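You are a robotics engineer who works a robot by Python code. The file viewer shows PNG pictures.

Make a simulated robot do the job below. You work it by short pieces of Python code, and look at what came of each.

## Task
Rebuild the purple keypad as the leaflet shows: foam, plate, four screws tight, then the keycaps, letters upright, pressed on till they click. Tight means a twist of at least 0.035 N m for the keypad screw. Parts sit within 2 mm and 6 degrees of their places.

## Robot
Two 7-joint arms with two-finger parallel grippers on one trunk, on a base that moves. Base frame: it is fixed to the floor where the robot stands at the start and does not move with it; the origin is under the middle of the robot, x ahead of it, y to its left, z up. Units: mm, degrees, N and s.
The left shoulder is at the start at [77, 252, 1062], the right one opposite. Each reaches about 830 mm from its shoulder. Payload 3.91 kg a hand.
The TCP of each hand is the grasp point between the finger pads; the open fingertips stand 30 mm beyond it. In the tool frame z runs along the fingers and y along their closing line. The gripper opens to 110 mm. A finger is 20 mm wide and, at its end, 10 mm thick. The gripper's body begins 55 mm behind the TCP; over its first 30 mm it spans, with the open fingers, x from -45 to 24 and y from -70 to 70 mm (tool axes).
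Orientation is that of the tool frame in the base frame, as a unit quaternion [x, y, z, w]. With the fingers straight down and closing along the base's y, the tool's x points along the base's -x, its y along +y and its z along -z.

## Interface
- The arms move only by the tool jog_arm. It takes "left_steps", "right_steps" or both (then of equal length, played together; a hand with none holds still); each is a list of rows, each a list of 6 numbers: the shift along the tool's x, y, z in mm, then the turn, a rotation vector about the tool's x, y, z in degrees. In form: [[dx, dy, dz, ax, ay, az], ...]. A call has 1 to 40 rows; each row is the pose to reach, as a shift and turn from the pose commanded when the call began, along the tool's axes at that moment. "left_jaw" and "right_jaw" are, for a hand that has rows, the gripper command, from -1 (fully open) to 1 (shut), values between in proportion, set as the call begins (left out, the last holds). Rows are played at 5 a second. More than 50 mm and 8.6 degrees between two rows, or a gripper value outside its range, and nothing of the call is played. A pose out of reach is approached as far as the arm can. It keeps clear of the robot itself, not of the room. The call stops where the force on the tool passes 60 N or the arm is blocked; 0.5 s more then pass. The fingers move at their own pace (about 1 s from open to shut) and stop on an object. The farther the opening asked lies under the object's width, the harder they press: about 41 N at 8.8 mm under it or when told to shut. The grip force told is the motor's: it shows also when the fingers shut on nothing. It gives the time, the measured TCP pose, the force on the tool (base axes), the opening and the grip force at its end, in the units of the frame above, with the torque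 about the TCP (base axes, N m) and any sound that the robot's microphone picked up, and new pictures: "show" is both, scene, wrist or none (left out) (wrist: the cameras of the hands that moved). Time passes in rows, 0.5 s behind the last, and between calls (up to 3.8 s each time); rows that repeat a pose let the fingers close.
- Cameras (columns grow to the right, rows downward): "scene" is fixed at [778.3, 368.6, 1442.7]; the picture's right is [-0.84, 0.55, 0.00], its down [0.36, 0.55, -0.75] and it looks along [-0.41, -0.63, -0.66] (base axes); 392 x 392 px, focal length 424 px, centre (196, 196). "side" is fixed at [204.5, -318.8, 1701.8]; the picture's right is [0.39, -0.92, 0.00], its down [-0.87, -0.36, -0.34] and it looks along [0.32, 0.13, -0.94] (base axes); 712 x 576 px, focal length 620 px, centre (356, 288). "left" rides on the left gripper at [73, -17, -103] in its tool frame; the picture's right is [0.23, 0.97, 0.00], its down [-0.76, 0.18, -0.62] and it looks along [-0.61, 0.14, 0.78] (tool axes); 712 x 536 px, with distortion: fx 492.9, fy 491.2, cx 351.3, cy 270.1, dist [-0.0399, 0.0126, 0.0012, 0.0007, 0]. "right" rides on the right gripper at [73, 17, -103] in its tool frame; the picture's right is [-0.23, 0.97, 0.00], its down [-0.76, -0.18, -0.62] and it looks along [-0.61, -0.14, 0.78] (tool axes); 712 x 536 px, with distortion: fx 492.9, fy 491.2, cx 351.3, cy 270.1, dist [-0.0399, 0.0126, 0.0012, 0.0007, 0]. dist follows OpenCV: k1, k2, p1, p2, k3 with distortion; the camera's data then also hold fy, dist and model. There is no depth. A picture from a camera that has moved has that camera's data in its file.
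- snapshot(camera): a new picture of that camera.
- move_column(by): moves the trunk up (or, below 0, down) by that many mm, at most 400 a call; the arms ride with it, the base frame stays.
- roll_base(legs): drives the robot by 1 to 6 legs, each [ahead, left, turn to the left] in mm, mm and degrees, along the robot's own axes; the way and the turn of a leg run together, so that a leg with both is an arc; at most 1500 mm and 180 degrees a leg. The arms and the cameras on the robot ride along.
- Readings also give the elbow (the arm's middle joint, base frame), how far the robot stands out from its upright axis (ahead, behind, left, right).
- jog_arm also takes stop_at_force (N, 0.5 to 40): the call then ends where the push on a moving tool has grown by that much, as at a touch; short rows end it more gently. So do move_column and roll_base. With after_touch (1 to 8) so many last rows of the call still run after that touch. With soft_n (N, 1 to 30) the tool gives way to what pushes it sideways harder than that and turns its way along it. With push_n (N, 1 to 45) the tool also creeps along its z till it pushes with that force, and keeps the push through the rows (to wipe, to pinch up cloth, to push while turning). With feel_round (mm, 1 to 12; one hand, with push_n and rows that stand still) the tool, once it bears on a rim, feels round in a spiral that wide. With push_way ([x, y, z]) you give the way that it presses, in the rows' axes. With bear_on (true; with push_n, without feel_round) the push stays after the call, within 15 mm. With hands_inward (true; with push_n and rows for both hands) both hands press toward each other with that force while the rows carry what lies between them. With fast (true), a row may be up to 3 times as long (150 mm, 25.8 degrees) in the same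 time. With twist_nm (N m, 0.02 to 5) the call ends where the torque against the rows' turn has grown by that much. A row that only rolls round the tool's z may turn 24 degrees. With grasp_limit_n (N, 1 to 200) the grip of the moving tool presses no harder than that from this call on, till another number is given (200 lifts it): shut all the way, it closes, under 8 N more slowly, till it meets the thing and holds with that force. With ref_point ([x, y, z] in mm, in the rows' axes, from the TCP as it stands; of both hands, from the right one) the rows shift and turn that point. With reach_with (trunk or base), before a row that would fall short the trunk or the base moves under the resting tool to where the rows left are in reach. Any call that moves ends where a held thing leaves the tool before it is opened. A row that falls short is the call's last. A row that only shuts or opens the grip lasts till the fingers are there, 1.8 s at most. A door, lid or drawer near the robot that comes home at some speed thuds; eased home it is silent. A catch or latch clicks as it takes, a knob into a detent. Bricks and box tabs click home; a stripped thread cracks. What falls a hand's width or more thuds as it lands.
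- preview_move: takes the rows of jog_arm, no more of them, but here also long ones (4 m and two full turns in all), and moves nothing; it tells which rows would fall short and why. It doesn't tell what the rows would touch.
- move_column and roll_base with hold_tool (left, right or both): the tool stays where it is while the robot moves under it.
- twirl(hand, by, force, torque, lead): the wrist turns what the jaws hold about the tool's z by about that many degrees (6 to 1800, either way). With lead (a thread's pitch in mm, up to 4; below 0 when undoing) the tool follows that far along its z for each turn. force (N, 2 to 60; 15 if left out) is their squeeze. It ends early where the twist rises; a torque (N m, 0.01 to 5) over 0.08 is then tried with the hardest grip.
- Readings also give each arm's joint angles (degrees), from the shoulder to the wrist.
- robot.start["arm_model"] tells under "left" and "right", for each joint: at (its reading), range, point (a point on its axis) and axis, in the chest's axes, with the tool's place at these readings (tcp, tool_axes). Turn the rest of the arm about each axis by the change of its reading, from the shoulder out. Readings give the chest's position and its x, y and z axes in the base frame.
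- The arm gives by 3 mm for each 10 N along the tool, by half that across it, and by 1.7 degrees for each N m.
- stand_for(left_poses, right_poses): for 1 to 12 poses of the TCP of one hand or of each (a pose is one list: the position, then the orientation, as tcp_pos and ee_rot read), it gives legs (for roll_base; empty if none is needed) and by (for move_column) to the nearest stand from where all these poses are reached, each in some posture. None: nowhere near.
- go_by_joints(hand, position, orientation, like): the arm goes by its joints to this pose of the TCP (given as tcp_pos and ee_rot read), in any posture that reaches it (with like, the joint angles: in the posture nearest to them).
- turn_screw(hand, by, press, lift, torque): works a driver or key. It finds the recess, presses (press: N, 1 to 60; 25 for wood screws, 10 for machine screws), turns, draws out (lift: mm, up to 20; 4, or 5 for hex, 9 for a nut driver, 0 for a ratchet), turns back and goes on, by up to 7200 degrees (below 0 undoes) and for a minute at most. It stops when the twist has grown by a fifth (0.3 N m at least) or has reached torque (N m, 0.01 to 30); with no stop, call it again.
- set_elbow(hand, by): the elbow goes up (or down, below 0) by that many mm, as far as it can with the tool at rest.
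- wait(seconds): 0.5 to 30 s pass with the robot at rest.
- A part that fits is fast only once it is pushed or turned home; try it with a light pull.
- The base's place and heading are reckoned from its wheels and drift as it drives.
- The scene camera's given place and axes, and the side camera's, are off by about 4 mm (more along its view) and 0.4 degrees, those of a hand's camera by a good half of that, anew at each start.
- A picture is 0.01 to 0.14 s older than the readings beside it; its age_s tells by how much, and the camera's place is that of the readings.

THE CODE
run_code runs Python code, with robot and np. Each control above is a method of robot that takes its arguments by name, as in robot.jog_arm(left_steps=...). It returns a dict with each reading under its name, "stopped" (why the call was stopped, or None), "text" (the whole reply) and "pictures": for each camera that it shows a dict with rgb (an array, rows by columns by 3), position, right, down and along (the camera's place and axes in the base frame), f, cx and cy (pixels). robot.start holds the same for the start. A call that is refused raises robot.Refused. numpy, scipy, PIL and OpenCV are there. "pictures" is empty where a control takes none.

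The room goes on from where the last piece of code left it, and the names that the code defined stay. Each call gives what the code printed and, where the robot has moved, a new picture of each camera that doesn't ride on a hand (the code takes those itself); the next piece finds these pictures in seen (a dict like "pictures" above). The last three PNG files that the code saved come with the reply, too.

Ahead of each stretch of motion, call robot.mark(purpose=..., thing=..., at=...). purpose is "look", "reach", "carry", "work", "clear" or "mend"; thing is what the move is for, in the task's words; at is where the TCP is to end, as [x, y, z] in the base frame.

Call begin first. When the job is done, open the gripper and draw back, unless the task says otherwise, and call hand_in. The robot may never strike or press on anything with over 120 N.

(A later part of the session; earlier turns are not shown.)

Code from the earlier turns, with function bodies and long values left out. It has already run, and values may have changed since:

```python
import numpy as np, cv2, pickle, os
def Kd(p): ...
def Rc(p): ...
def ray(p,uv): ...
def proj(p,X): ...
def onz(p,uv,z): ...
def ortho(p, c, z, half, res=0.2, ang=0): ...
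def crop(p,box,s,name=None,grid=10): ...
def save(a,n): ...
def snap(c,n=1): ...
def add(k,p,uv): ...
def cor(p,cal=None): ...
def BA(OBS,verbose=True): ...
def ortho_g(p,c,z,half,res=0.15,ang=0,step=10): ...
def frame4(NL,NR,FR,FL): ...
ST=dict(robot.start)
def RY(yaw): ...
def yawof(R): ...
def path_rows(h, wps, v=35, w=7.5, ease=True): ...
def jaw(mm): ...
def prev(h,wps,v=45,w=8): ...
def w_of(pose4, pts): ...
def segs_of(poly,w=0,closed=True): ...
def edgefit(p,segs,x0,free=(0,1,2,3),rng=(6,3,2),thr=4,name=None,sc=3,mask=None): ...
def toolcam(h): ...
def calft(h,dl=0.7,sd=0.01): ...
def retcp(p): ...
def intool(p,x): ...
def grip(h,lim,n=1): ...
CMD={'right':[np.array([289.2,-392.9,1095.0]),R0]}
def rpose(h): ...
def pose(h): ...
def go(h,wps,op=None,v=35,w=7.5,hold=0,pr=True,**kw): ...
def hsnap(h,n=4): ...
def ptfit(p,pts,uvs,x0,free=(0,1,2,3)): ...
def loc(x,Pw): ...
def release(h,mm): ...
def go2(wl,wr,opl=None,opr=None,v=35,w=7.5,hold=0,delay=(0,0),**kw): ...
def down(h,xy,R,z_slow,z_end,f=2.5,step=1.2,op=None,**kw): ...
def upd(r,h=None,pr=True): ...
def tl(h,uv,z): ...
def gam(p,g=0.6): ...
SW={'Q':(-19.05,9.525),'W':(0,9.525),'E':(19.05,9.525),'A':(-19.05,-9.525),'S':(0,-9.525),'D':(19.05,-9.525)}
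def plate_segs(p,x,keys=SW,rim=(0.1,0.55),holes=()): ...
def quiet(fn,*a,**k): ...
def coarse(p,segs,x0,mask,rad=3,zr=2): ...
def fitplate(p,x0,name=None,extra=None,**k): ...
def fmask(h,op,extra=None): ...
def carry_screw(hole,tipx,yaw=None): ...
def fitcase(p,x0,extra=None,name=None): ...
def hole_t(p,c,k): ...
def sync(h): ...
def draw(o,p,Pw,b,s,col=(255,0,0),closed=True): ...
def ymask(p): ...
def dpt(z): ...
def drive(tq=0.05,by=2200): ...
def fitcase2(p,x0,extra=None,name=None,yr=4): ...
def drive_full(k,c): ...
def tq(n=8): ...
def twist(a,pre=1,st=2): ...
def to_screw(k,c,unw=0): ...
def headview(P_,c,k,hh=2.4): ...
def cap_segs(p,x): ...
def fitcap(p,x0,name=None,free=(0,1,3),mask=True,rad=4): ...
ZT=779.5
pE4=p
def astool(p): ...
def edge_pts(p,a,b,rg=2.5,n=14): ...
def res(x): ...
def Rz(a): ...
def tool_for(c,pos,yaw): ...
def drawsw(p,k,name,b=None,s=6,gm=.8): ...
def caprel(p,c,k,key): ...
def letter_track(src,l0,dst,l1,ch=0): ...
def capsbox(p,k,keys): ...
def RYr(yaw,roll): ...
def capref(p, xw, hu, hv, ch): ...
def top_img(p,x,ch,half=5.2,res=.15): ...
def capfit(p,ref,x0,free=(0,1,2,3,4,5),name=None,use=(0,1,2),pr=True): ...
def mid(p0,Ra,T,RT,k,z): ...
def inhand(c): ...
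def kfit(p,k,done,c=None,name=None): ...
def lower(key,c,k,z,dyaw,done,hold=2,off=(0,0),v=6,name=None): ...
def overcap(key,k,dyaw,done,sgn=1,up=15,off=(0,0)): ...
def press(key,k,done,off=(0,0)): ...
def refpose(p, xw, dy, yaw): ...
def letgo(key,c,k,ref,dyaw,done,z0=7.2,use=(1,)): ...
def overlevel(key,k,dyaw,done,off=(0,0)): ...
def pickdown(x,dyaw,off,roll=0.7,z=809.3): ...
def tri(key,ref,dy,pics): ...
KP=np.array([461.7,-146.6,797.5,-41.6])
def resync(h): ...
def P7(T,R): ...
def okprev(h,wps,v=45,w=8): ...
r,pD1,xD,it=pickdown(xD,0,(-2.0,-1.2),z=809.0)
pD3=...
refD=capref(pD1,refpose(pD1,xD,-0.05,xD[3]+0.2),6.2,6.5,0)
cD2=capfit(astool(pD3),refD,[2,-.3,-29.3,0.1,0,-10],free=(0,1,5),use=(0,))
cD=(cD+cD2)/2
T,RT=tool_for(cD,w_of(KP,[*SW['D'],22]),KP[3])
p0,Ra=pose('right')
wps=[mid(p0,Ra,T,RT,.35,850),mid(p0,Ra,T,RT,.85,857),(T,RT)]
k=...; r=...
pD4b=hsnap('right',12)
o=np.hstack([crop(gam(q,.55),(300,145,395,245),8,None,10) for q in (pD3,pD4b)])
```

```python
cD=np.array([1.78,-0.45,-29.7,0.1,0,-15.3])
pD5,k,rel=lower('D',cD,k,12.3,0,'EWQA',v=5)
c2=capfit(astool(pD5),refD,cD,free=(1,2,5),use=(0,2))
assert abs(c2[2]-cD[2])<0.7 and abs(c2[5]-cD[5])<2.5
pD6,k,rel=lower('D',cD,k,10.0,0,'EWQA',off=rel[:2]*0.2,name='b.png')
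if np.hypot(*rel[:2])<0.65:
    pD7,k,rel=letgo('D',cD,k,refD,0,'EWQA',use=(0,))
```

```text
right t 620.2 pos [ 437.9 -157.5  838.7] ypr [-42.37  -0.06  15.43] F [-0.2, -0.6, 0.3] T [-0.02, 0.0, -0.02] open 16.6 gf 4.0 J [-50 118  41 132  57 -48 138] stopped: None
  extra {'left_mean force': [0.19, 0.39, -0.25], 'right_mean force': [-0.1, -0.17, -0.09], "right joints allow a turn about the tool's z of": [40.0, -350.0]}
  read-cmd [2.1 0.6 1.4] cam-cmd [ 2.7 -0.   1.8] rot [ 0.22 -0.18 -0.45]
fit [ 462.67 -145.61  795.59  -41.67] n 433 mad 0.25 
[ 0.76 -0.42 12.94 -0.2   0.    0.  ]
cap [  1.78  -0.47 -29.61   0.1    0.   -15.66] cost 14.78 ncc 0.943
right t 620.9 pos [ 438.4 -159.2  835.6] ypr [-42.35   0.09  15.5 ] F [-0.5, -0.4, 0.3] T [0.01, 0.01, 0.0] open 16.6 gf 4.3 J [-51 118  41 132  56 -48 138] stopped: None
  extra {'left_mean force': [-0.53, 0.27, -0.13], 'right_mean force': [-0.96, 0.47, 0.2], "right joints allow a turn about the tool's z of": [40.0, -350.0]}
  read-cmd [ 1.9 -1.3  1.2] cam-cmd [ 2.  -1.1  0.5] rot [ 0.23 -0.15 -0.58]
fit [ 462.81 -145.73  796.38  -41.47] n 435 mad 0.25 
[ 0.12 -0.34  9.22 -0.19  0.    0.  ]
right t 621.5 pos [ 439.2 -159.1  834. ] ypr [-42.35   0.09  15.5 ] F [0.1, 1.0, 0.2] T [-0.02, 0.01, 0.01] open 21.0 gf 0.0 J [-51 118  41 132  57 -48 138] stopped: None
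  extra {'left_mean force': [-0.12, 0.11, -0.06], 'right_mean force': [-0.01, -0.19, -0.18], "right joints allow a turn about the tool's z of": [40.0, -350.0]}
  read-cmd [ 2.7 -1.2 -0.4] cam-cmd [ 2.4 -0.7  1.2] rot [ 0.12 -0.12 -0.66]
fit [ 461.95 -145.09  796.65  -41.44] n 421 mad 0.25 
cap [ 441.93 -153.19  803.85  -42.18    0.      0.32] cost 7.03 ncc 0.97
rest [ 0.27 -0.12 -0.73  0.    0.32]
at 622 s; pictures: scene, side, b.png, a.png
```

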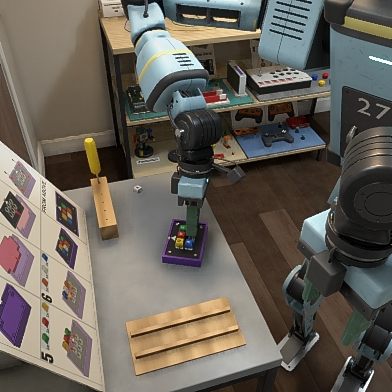

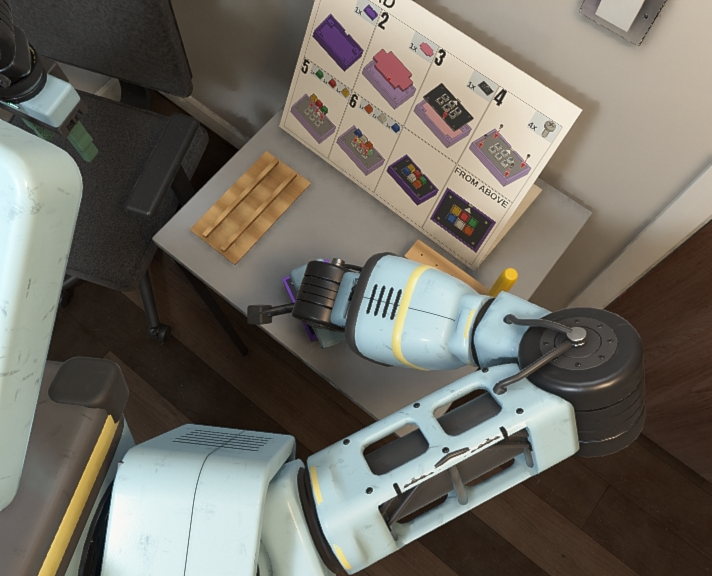

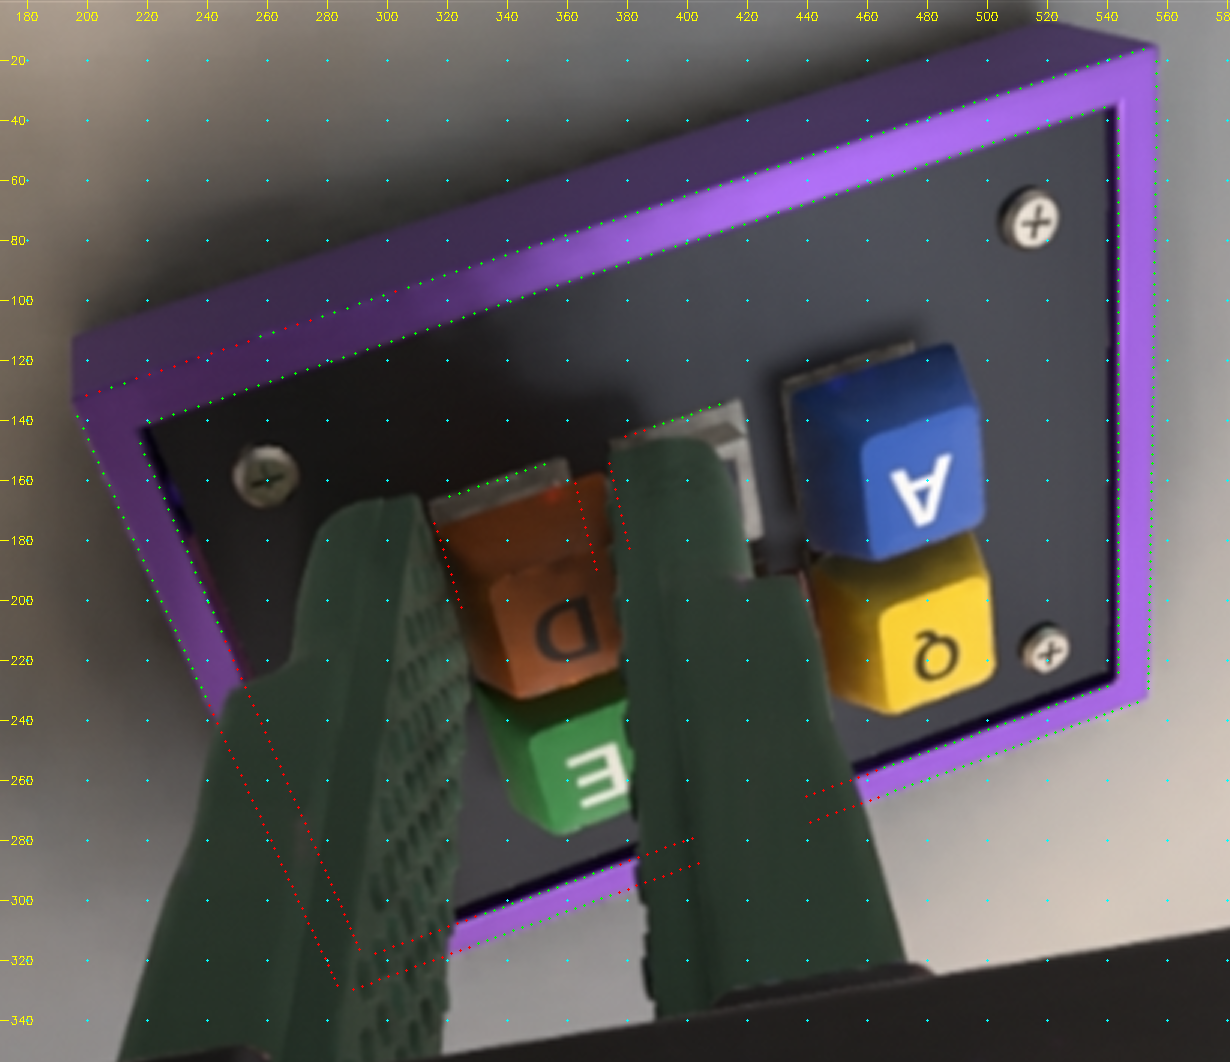

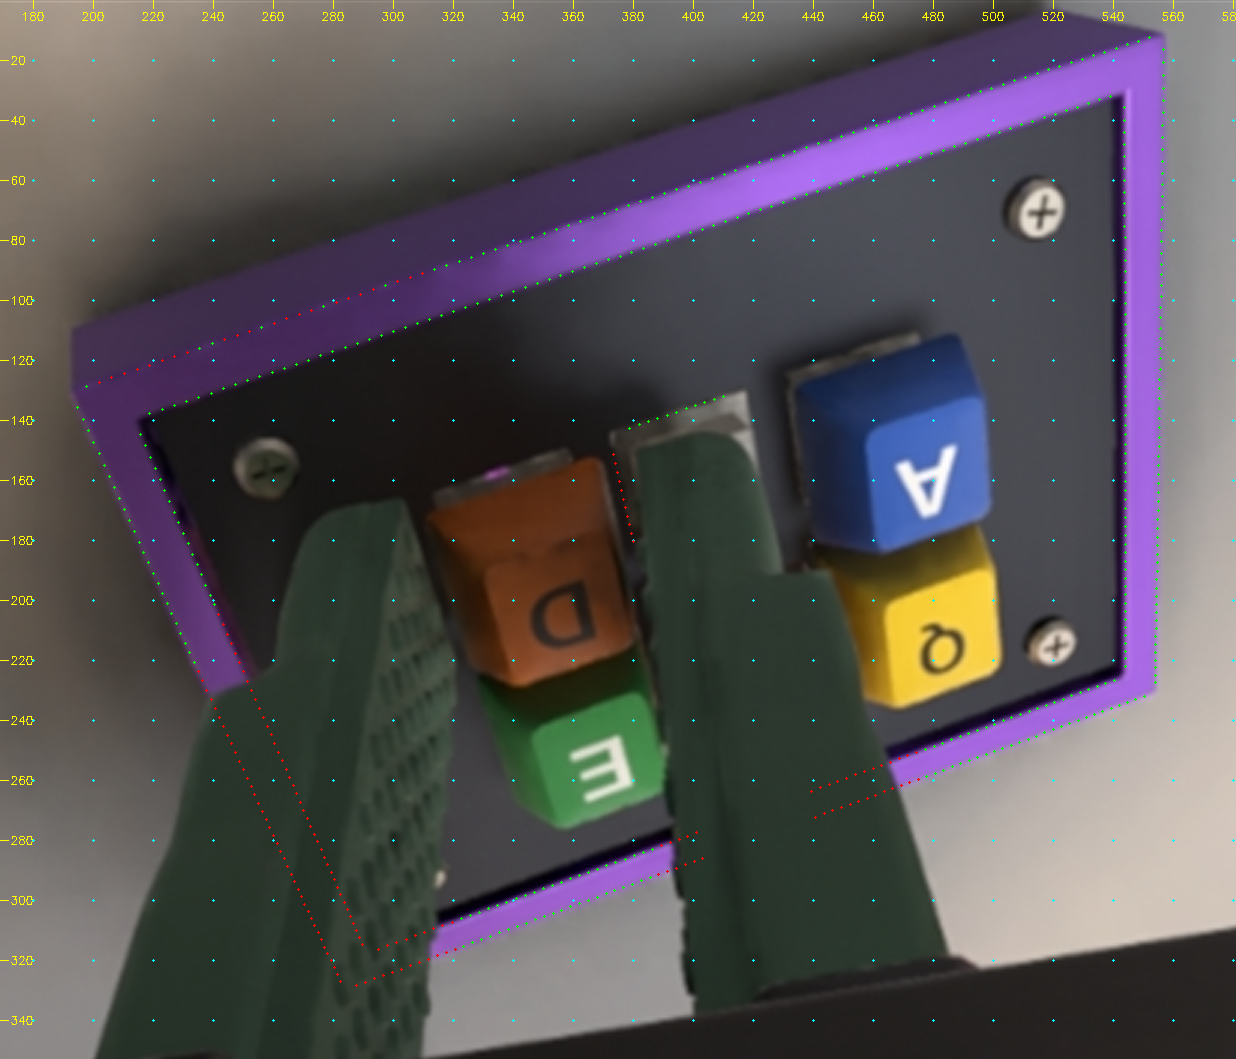

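```python
robot.mark(purpose='work',thing='orange keycap',at=[float(v) for v in w_of(k,[*SW['D'],43.6])])
pD8,k=overcap('D',k,0,'EWQA',up=16,off=(0,-1.2))
d=loc(k,pD8['tcp'])-[*SW['D'],30.7]
# the cap's near base edge must still be where it rested
e=edge_pts(pD8,*proj(cor(pD8),w_of(k,[[SW['D'][0]+a,SW['D'][1]-8.7,7.2] for a in (-6,6)])),3)
q=loc(k,np.array([onz(cor(pD8),u,k[2]+7.2) for u in e]))[:,1]-SW['D'][1]; print(q.round(1))
crop(gam(pD8,.6),(280,100,420,220),6,'a.png')
if np.hypot(*d[:2])<3.5 and 18<d[2]<22.5 and abs(np.median(q)+8.7)<1.1:
    r=press('D',k,'EWQA',off=(0,-1.2))
```

```text
right t 622.6 pos [ 437.4 -161.4  848.9] ypr [-42.35   0.09  15.5 ] F [-0.5, 0.0, -0.5] T [0.0, -0.01, 0.0] open 21.0 gf 0.1 J [-48 116  41 134  59 -50 137] stopped: None
  extra {"right joints allow a turn about the tool's z of": [40.0, -350.0]}
right t 623.9 pos [ 444.3 -152.5  849.7] ypr [-41.84  -0.21   0.08] F [0.2, 0.2, -0.2] T [-0.02, 0.01, 0.04] open 0.0 gf 30.8 J [-48 128  43 125  80 -57 129] stopped: None
  extra {'left_mean force': [0.31, 0.24, 0.09], 'right_mean force': [0.34, -0.05, -0.41], "right joints allow a turn about the tool's z of": [40.0, -300.0]}
  read-cmd [ 3.  -0.2  2.3] cam-cmd [ 1.4 -1.1  1. ] rot [-0.02 -0.18 -0.49]
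fit [ 462.57 -146.4   795.73  -41.6 ] n 481 mad 0.25 
[-0.53 -2.48 21.02]
[-9.1 -9.1 -8.9 -9.  -8.9 -8.9 -8.9 -8.9 -9.  -9.  -9.  -9.  -9.  -9. ]
right t 625.9 pos [ 444.4 -153.9  841. ] ypr [-41.94  -0.32   0.12] F [-0.8, -2.8, 14.5] T [-0.08, -0.01, -0.01] open 0.0 gf 31.6 J [-49 129  43 124  79 -56 129] stopped: None
  extra {"right joints allow a turn about the tool's z of": [40.0, -300.0], 'heard': 'snap, click'}
  rows z [844.5 843.2 841.9 840.6 839.3 838.  836.7 835.4 834.1]
  read-cmd [ 2.5 -0.4  6.9] cam-cmd [ 2.9 -0.7  4.9] rot [-0.07 -0.35 -0.57]
fit [ 461.86 -146.32  790.42  -41.61] n 482 mad 0.25 
[-0.42 -0.61 13.  ]
at 626 s; pictures: scene, side, b.png, a.png, c.png
```

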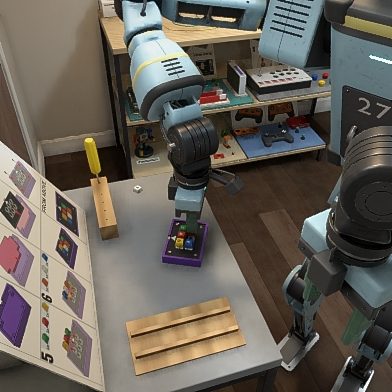

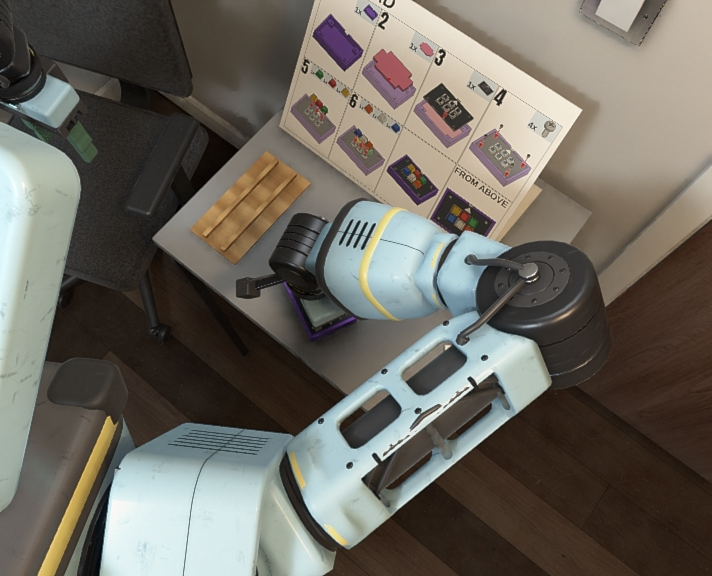

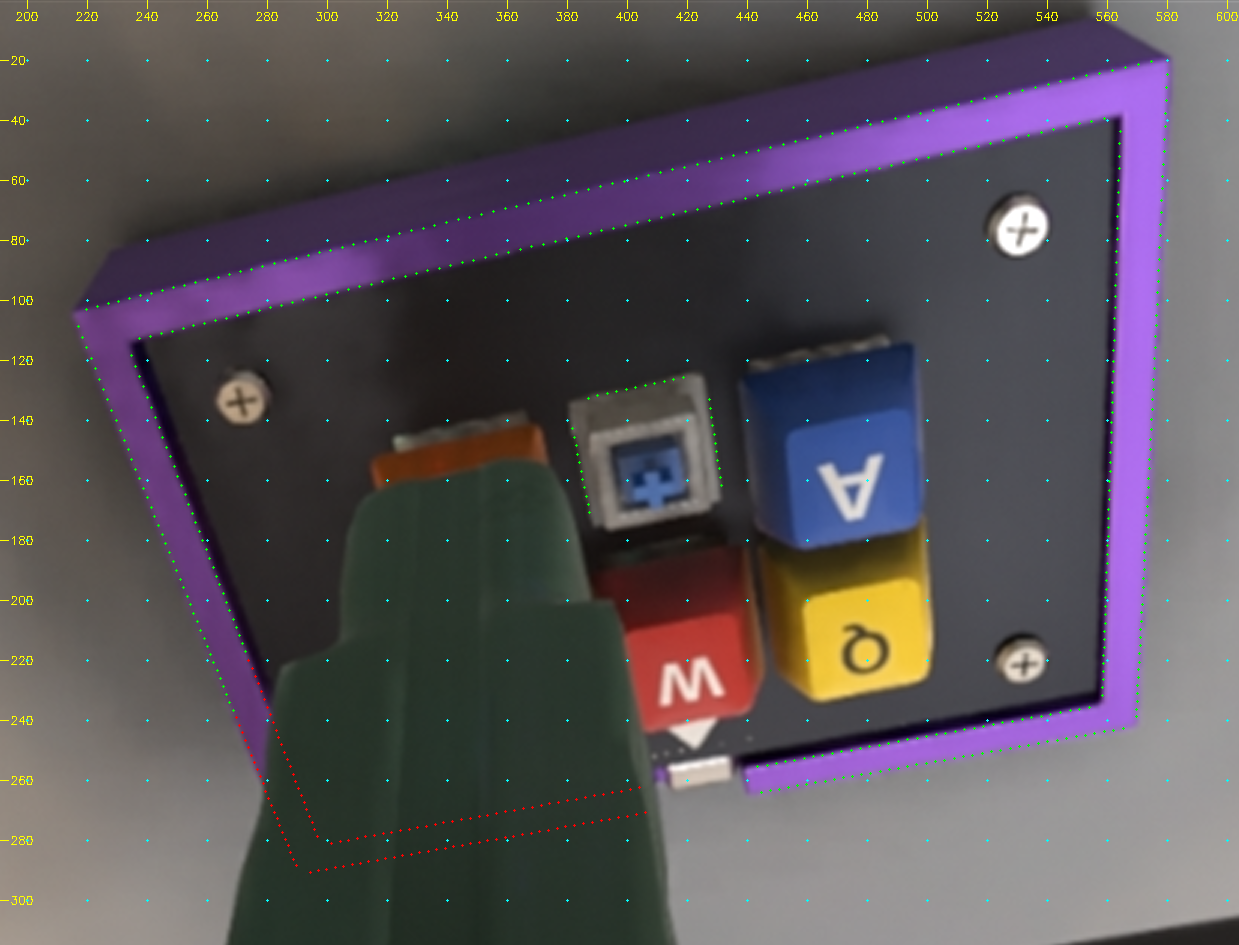

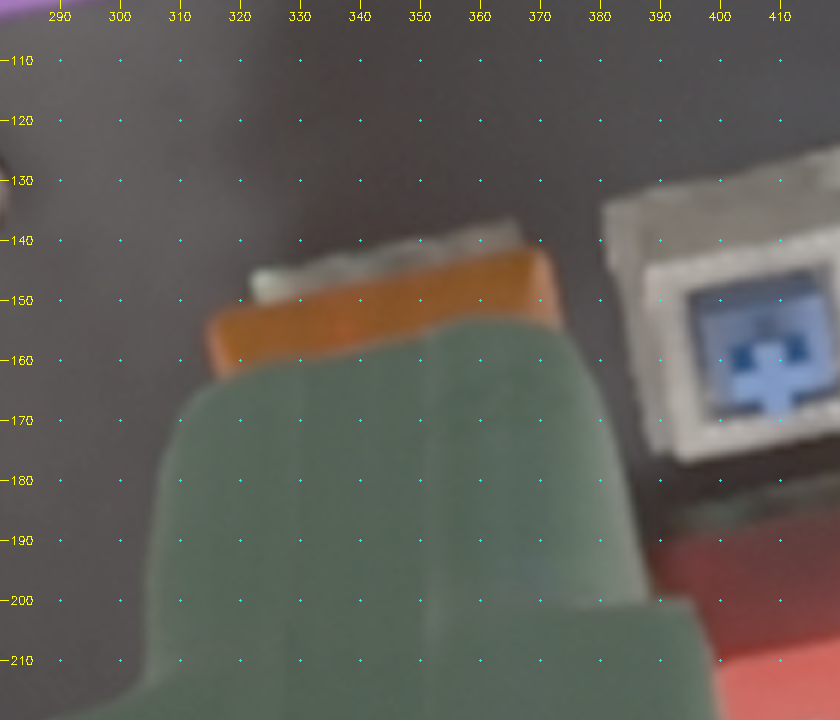

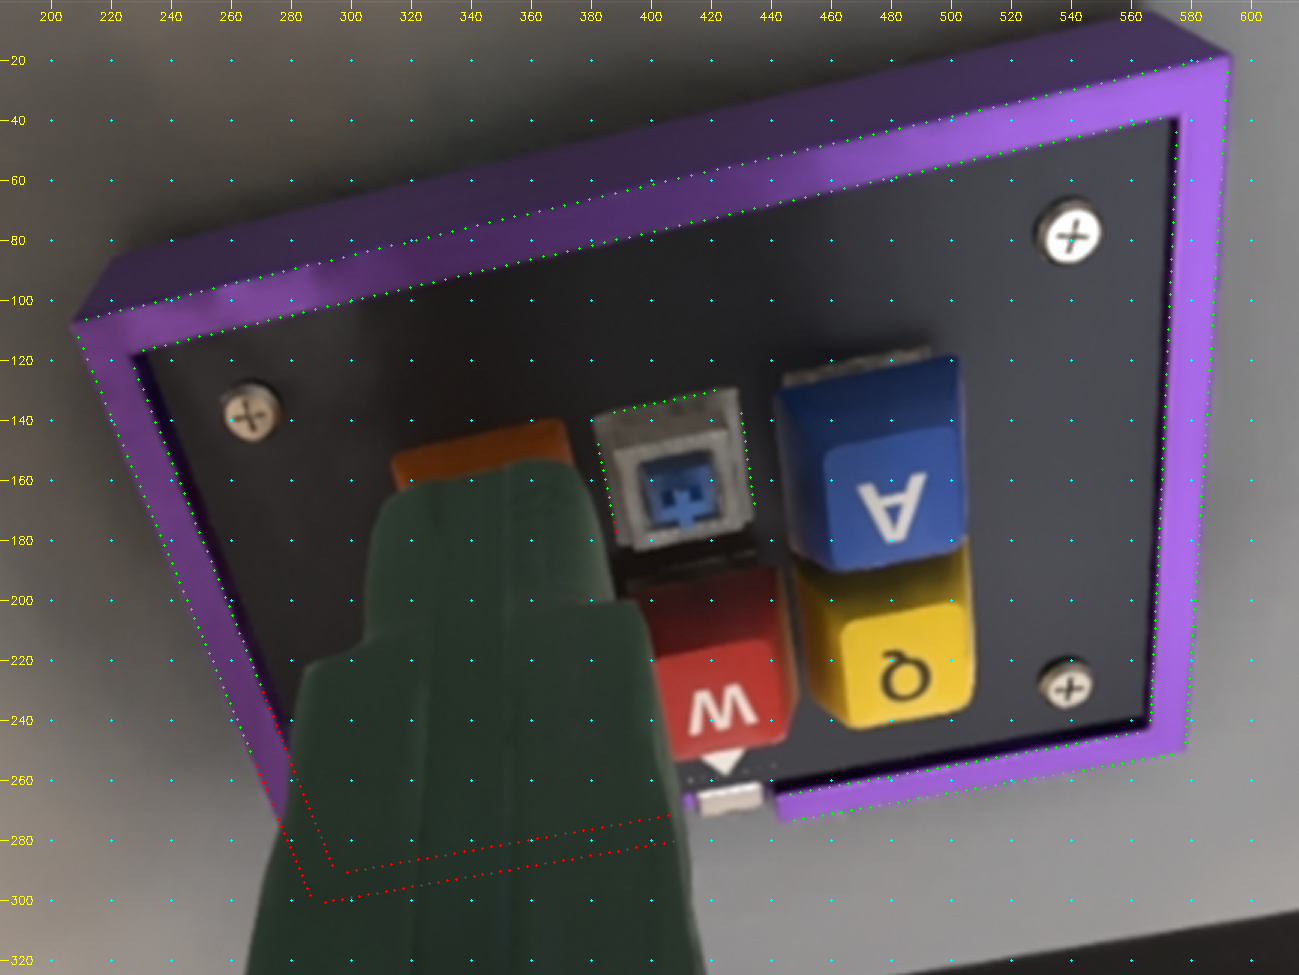

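```python
s=snap('scene',6); Tt,Rt=rpose('right')
u=proj(cor(s),Tt+Rt.apply([0,0,-70])).astype(int); b=(u[0]-55,u[1]-70,u[0]+55,u[1]+50); o=crop(gam(s,.7),b,8,None,0)
for z,col in ((-55,(255,0,0)),(-90,(0,255,0)),(-128,(255,255,0))):
    draw(o,s,Tt+Rt.apply([(-45,-60,z),(-45,60,z),(24,60,z),(24,-60,z)]),b,8,col)
save(o,'a.png')
xS=fitcap(pE4,[467,-361.5,ZT,-70],'b.png',rad=6,mask=False)
print(RY(xS[3]+90).inv().apply(np.r_[549,-389,0]-np.r_[xS[:2],0]))
```

```text
fit [ 472.31 -354.75  779.5   -69.87] n 65 mad 0.11 seg [0.0, 0.0, 0.0, -0.0, 0.1, 0.1, 0.1, None, None, None]
[-60.21469129 -58.55795385   0.        ]
at 626 s; pictures: a.png, b.png
```

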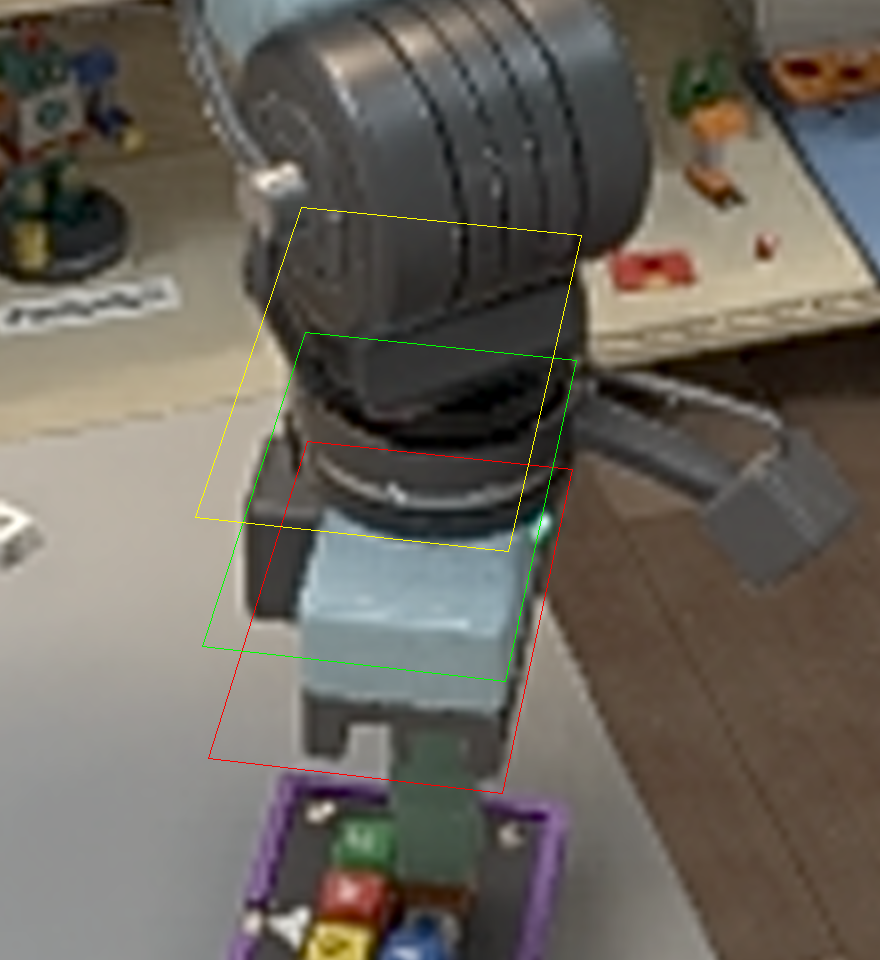

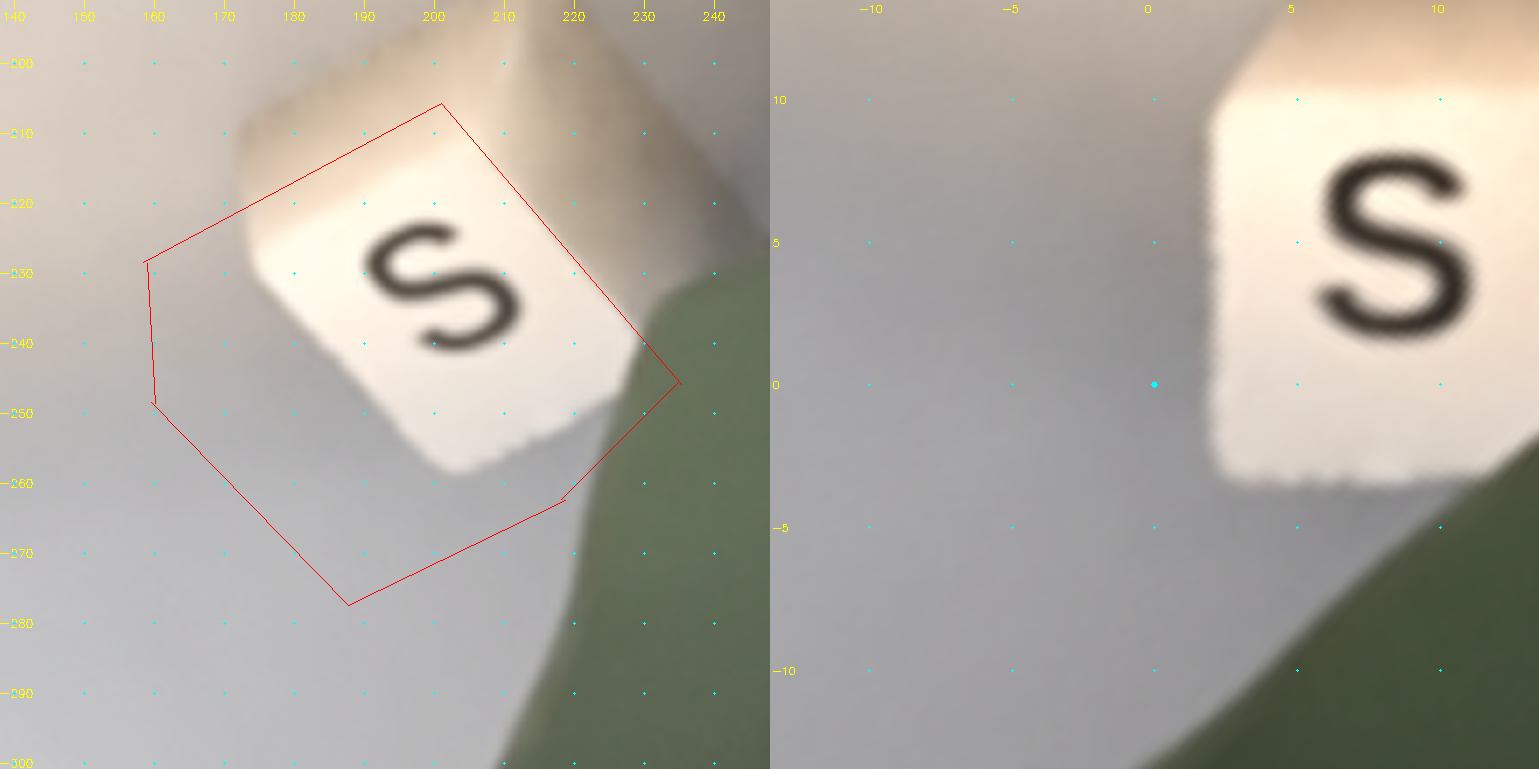

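```python
KP=np.array([462.3,-146.0,796.2,-41.6])
p0,Ra=pose('right'); Rg=RYr(20,-0.6); T=np.r_[465.5,-360.8,828]
wps=[(p0+[0,0,19],Ra),mid(p0,Ra,T-[12,0,0],Rg,.4,858),(T+[-6,14,16],Rg),(T,Rg)]
if okprev('right',wps+[(T-[0,0,20],Rg)]):
    robot.mark(purpose='reach',thing='white keycap',at=[465.5,-360.8,810.])
    r=go('right',wps[:1],v=10)
    r=go('right',wps[1:],op=27,hold=2)
    p=hsnap('right',6); pS0=p; save(p['rgb'],'b.png')
    xS=fitcap(p,[*T[:2],ZT,-70],'a.png',rad=3.5); print(intool(p,xS))
```

```text
every row is in reach
right t 626.8 pos [ 444.3 -154.5  854.1] ypr [-41.94  -0.28   0.23] F [0.1, -0.2, 0.5] T [0.02, 0.02, -0.02] open 0.0 gf 30.9 J [-46 128  43 125  81 -57 129] stopped: None
  extra {"right joints allow a turn about the tool's z of": [40.0, -300.0]}
right t 629.3 pos [ 465.9 -361.7  831.2] ypr [19.81 -0.47 -0.66] F [1.2, 0.5, 1.1] T [0.01, 0.01, -0.02] open 27.0 gf 0.0 J [-30  92  28 116  77 -66  26] stopped: None
  extra {'left_mean force': [0.17, 0.07, 0.06], 'right_mean force': [0.28, -0.28, -0.15], "right joints allow a turn about the tool's z of": [140.0, -200.0]}
  read-cmd [ 0.4 -0.9  3.2] cam-cmd [-1.5 -1.8  1.8] rot [-0.08 -0.36 -0.36]
fit [ 465.81 -358.58  779.5   -70.05] n 149 mad 0.13 seg [0.1, 0.1, 0.1, -1.3, -1.3, -1.3, 0.4, 0.2, -0.1, -0.1, -0.1, -0.3]
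[ -1.05   2.48  48.48 -90.05]
at 629 s; pictures: scene, side, b.png, a.png
```

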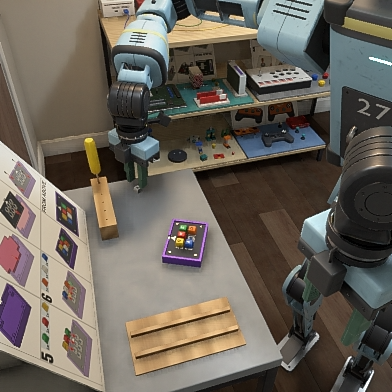

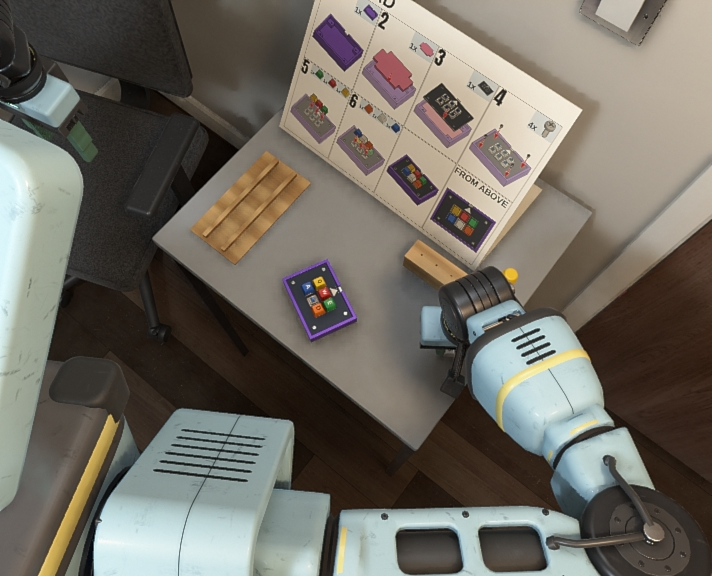

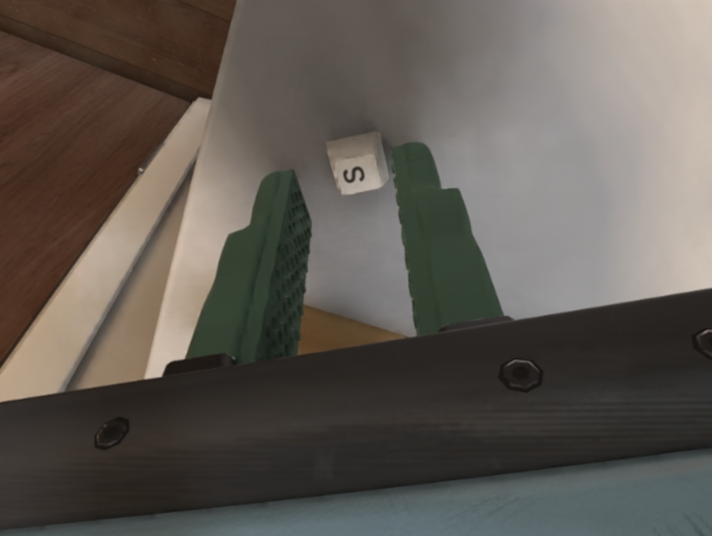

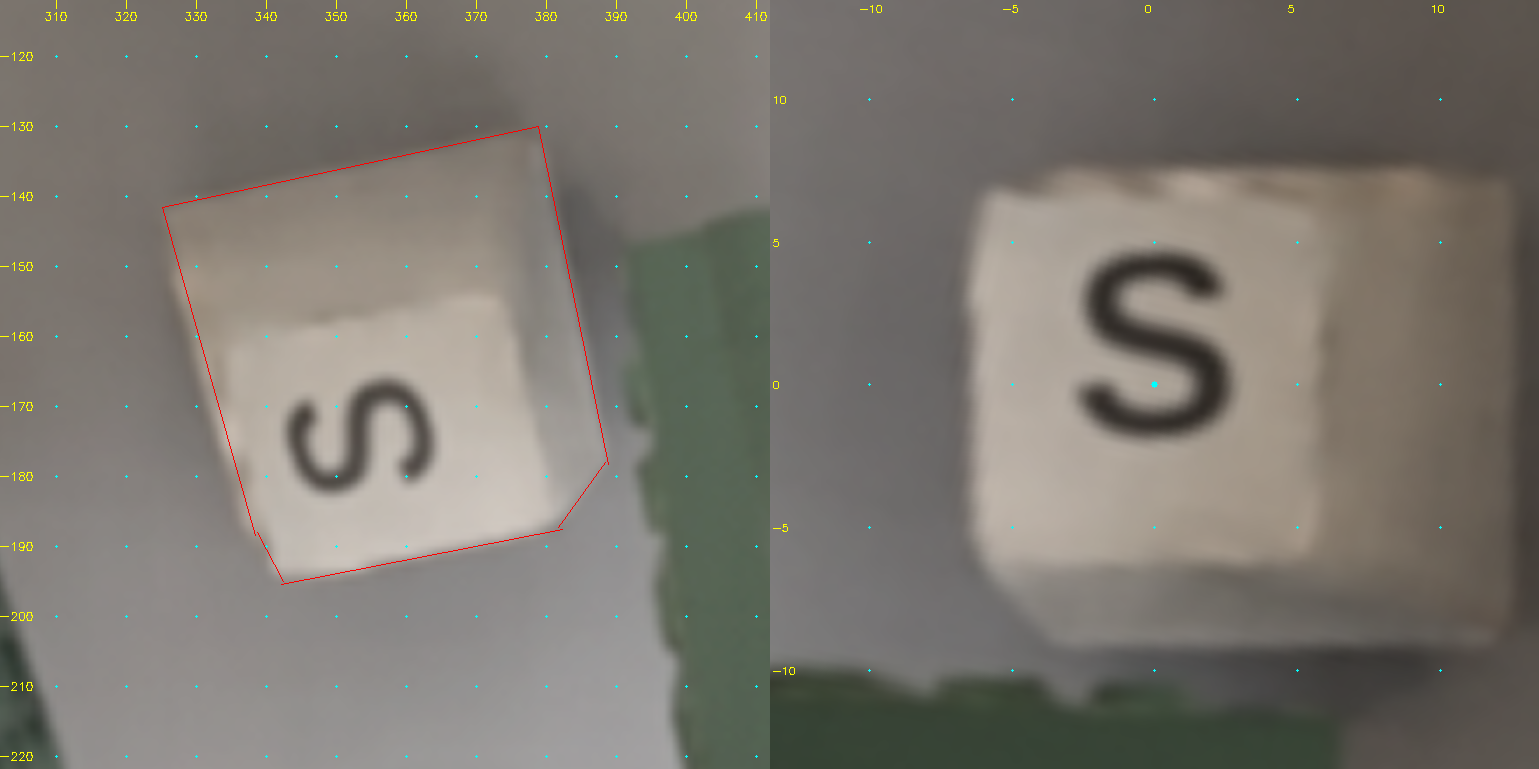

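```python
CMD['right'][0]=CMD['right'][0]+[0,0,2.0]; KP[2]+=1.5
p=hsnap('right',6); xS=fitcap(p,xS,None,rad=2.5); print(intool(p,xS))
r,pS1,xS,it=pickdown(xS,90,(0,1.3),roll=-0.5,z=809.3)
if 0.3<it[1]<3 and abs(it[0])<1.8 and ST['right_force'][2]>0.8 and not r['stopped']:
    r=release('right',15.8); pS2=hsnap('right',3)
    robot.mark(purpose='carry',thing='white keycap',at=[float(v) for v in w_of(KP,[*SW['S'],42])])
    p0,Ra=pose('right'); r=go('right',[(p0+[-1,2,8.5],Ra)],v=5,hold=1); pS3=hsnap('right',8)
    o=np.hstack([crop(gam(q,.8),(300,140,395,240),5.5,None,10) for q in (pS1,pS2,pS3)]); save(o,'b.png')
```

```text
read-cmd [ 0.4 -0.9  1.2] cam-cmd [-1.5 -1.8 -0.2] rot [-0.08 -0.36 -0.36]
fit [ 466.64 -358.33  779.5   -69.95] n 119 mad 0.09 seg [-0.1, -0.1, -0.1, 0.6, 0.6, 0.6, -0.4, -0.5, 0.0, 0.0, 0.0, 0.1]
[ -1.92   2.46  50.48 -89.95]
right t 630.9 pos [ 468.7 -359.9  809.8] ypr [19.58 -0.07 -0.25] F [0.1, -0.2, 4.1] T [0.03, 0.06, -0.03] open 26.8 gf 0.0 J [-34  96  26 113  79 -59  27] stopped: None
  extra {"right joints allow a turn about the tool's z of": [140.0, -200.0]}
  rows z [825.6 821.2 816.7 812.3 811.3 810.3 809.3]
  read-cmd [ 1.7 -0.6  0.5] cam-cmd [0.1 0.  1.3] rot [ 0.08 -0.03 -0.48]
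fit [ 465.63 -360.35  779.5   -69.77] n 113 mad 0.07 seg [-0.1, -0.1, -0.1, 0.0, 0.0, 0.0, -0.3, 1.5, 0.1, 0.1, 0.1, 1.0]
[  1.64  -0.26  29.8  -89.82]
at 631 s; pictures: scene, side, a.png
```

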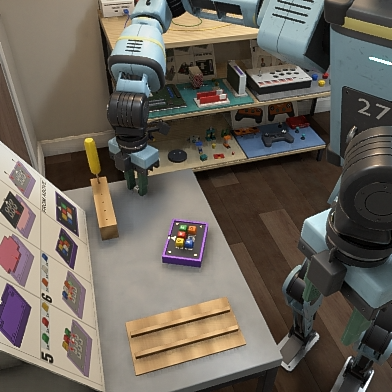

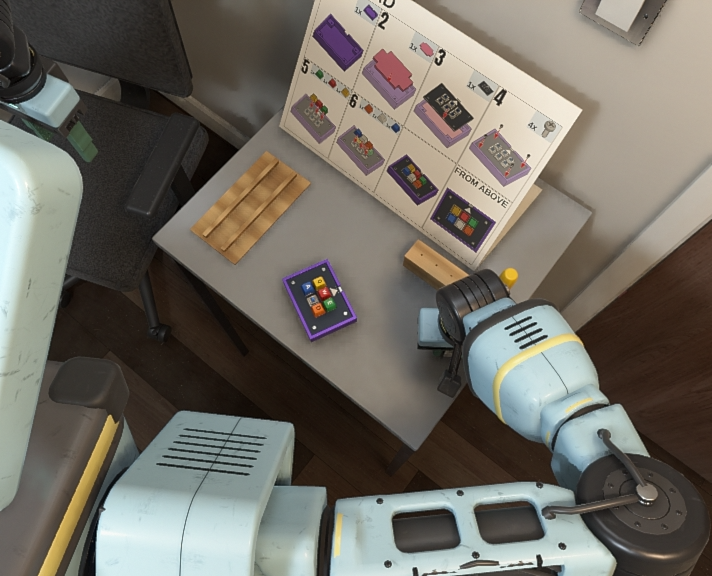

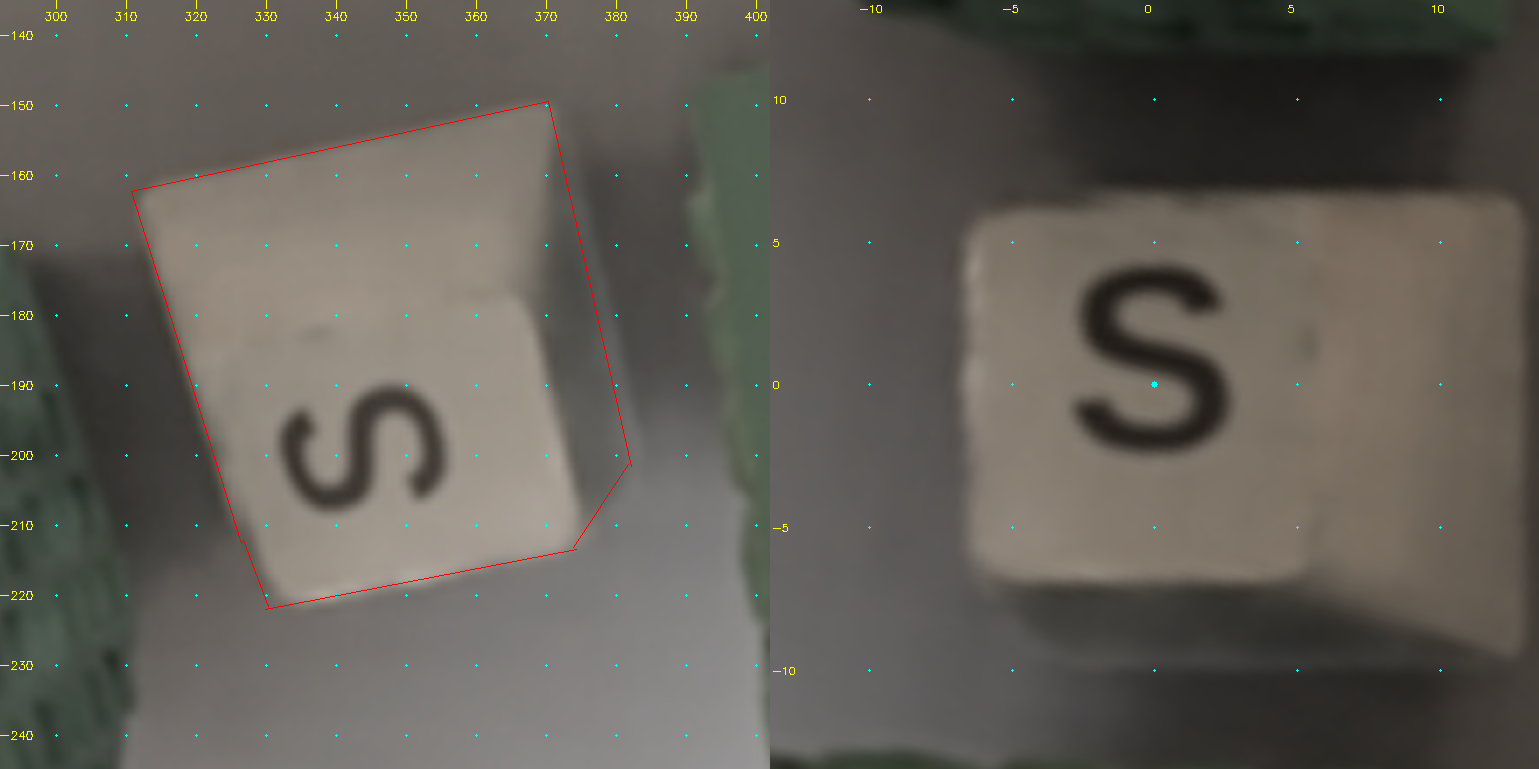

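```python
p0,Ra=pose('right')
r=go('right',[(p0+Ra.apply([1.2,-1.6,-0.5]),Ra)],hold=1)
pS1b=hsnap('right',8); xSb=fitcap(pS1b,xS,'a.png',rad=2); it=intool(pS1b,xSb); print(it)
if it[1]>0.2 and ST['right_force'][2]>0.8:
    r=release('right',15.8); pS2=hsnap('right',3)
    robot.mark(purpose='carry',thing='white keycap',at=[float(v) for v in w_of(KP,[*SW['S'],42])])
    p0,Ra=pose('right'); r=go('right',[(p0+[-1,2,8.5],Ra)],v=5,hold=1); pS3=hsnap('right',8)
    o=np.hstack([crop(gam(q,.8),(300,140,395,240),5.5,None,10) for q in (pS1b,pS2,pS3)]); save(o,'b.png')
```

```text
right t 631.6 pos [ 468.6 -361.2  809.2] ypr [19.56 -0.09 -0.13] F [-1.2, 2.8, 0.5] T [-0.02, 0.0, -0.03] open 27.6 gf 1.7 J [-34  96  26 113  79 -59  27] stopped: None
  extra {"right joints allow a turn about the tool's z of": [140.0, -200.0]}
  read-cmd [ 2.2  0.  -0.6] cam-cmd [0.5 0.4 1.4] rot [ 0.39  0.02 -0.48]
fit [ 465.3  -361.29  779.5   -69.51] n 132 mad 0.12 seg [-0.1, -0.1, -0.1, -0.1, -0.1, -0.1, -0.5, None, -0.1, -0.1, -0.1, 1.3]
[  1.08   0.58  30.31 -89.56]
at 632 s; pictures: scene, side, a.png
```

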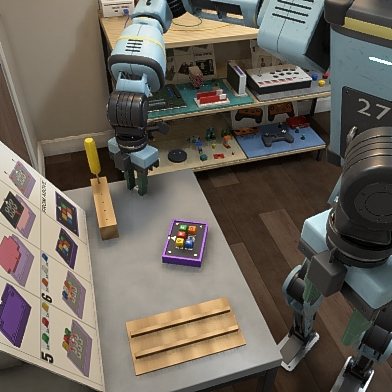

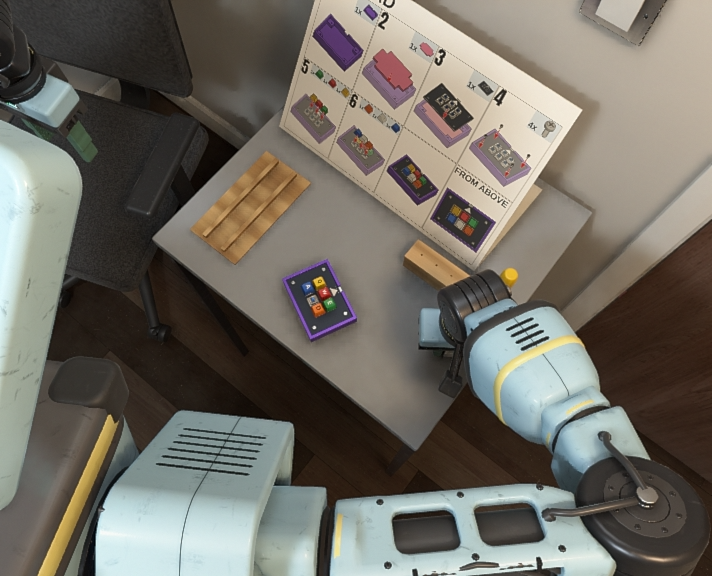

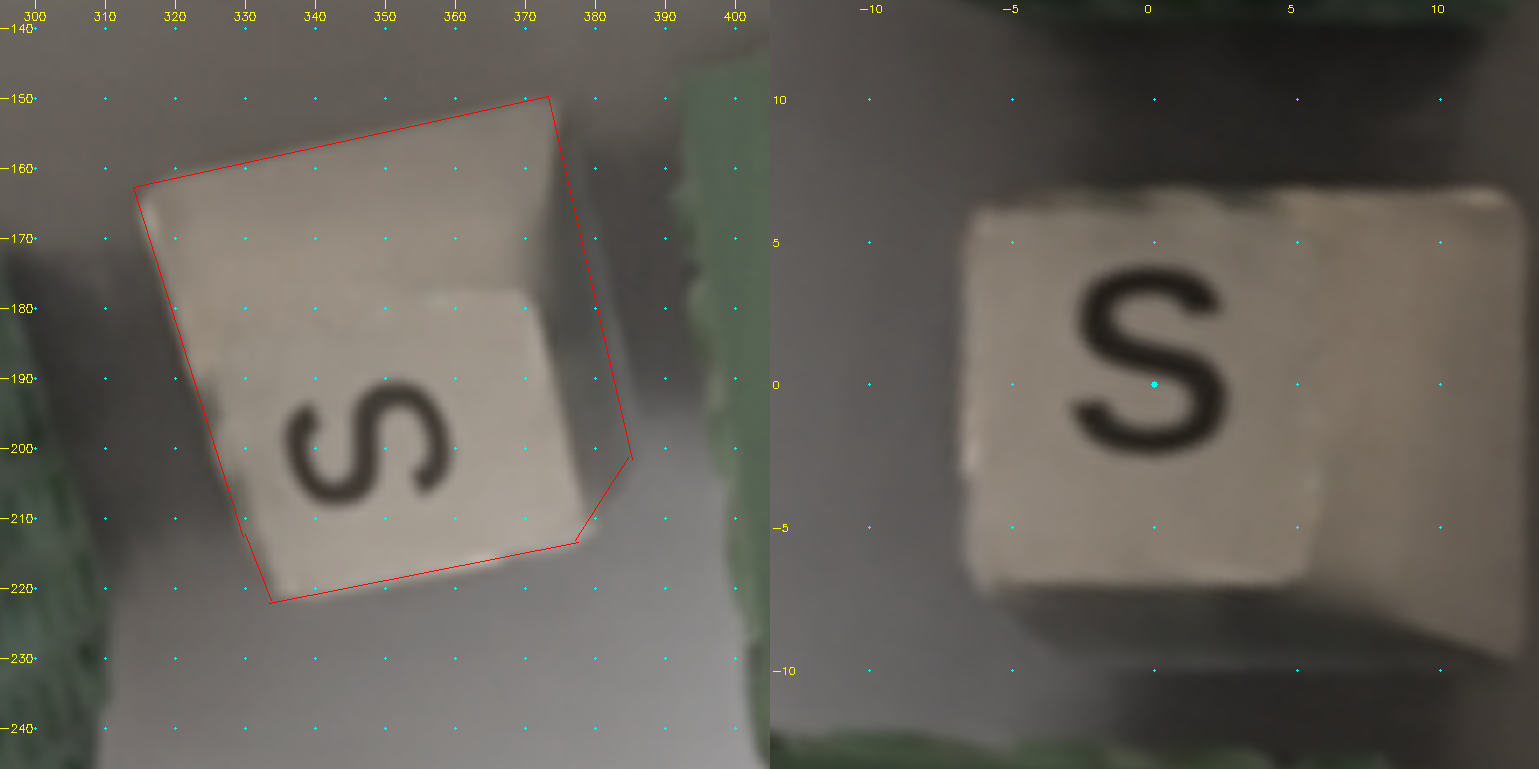

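```python
r=release('right',15.8); pS2=hsnap('right',3)
robot.mark(purpose='carry',thing='white keycap',at=[float(v) for v in w_of(KP,[*SW['S'],42])])
p0,Ra=pose('right'); r=go('right',[(p0+[-1,2,8.5],Ra)],v=5,hold=1); pS3=hsnap('right',8)
o=np.hstack([crop(gam(q,.8),(300,140,395,240),5.5,None,10) for q in (pS1b,pS2,pS3)]); save(o,'b.png')
```

```text
right t 632.4 pos [ 468.2 -363.5  809.9] ypr [19.45 -0.39 -0.42] F [0.0, 2.3, 2.4] T [0.07, 0.06, -0.02] open 17.5 gf 4.9 J [-34  96  26 113  78 -59  27] stopped: None
  extra {'left_mean force': [-0.14, 0.18, 0.2], 'right_mean force': [-0.58, 2.41, 3.2], "right joints allow a turn about the tool's z of": [140.0, -200.0]}
  read-cmd [ 1.8 -2.3  0.1] cam-cmd [ 0.5 -1.3  0.9] rot [ 0.27 -0.36 -0.52]
right t 633.3 pos [ 467.2 -360.   818.3] ypr [19.59 -0.35 -0.64] F [-0.2, -0.4, 0.1] T [0.0, 0.0, -0.01] open 17.3 gf 4.7 J [-32  95  26 115  78 -61  27] stopped: None
  extra {"right joints allow a turn about the tool's z of": [140.0, -200.0]}
  read-cmd [ 1.8 -0.8 -0. ] cam-cmd [ 0.1  0.2 -1.9] rot [ 0.12 -0.46 -0.51]
at 633 s; pictures: scene, side, b.png
```

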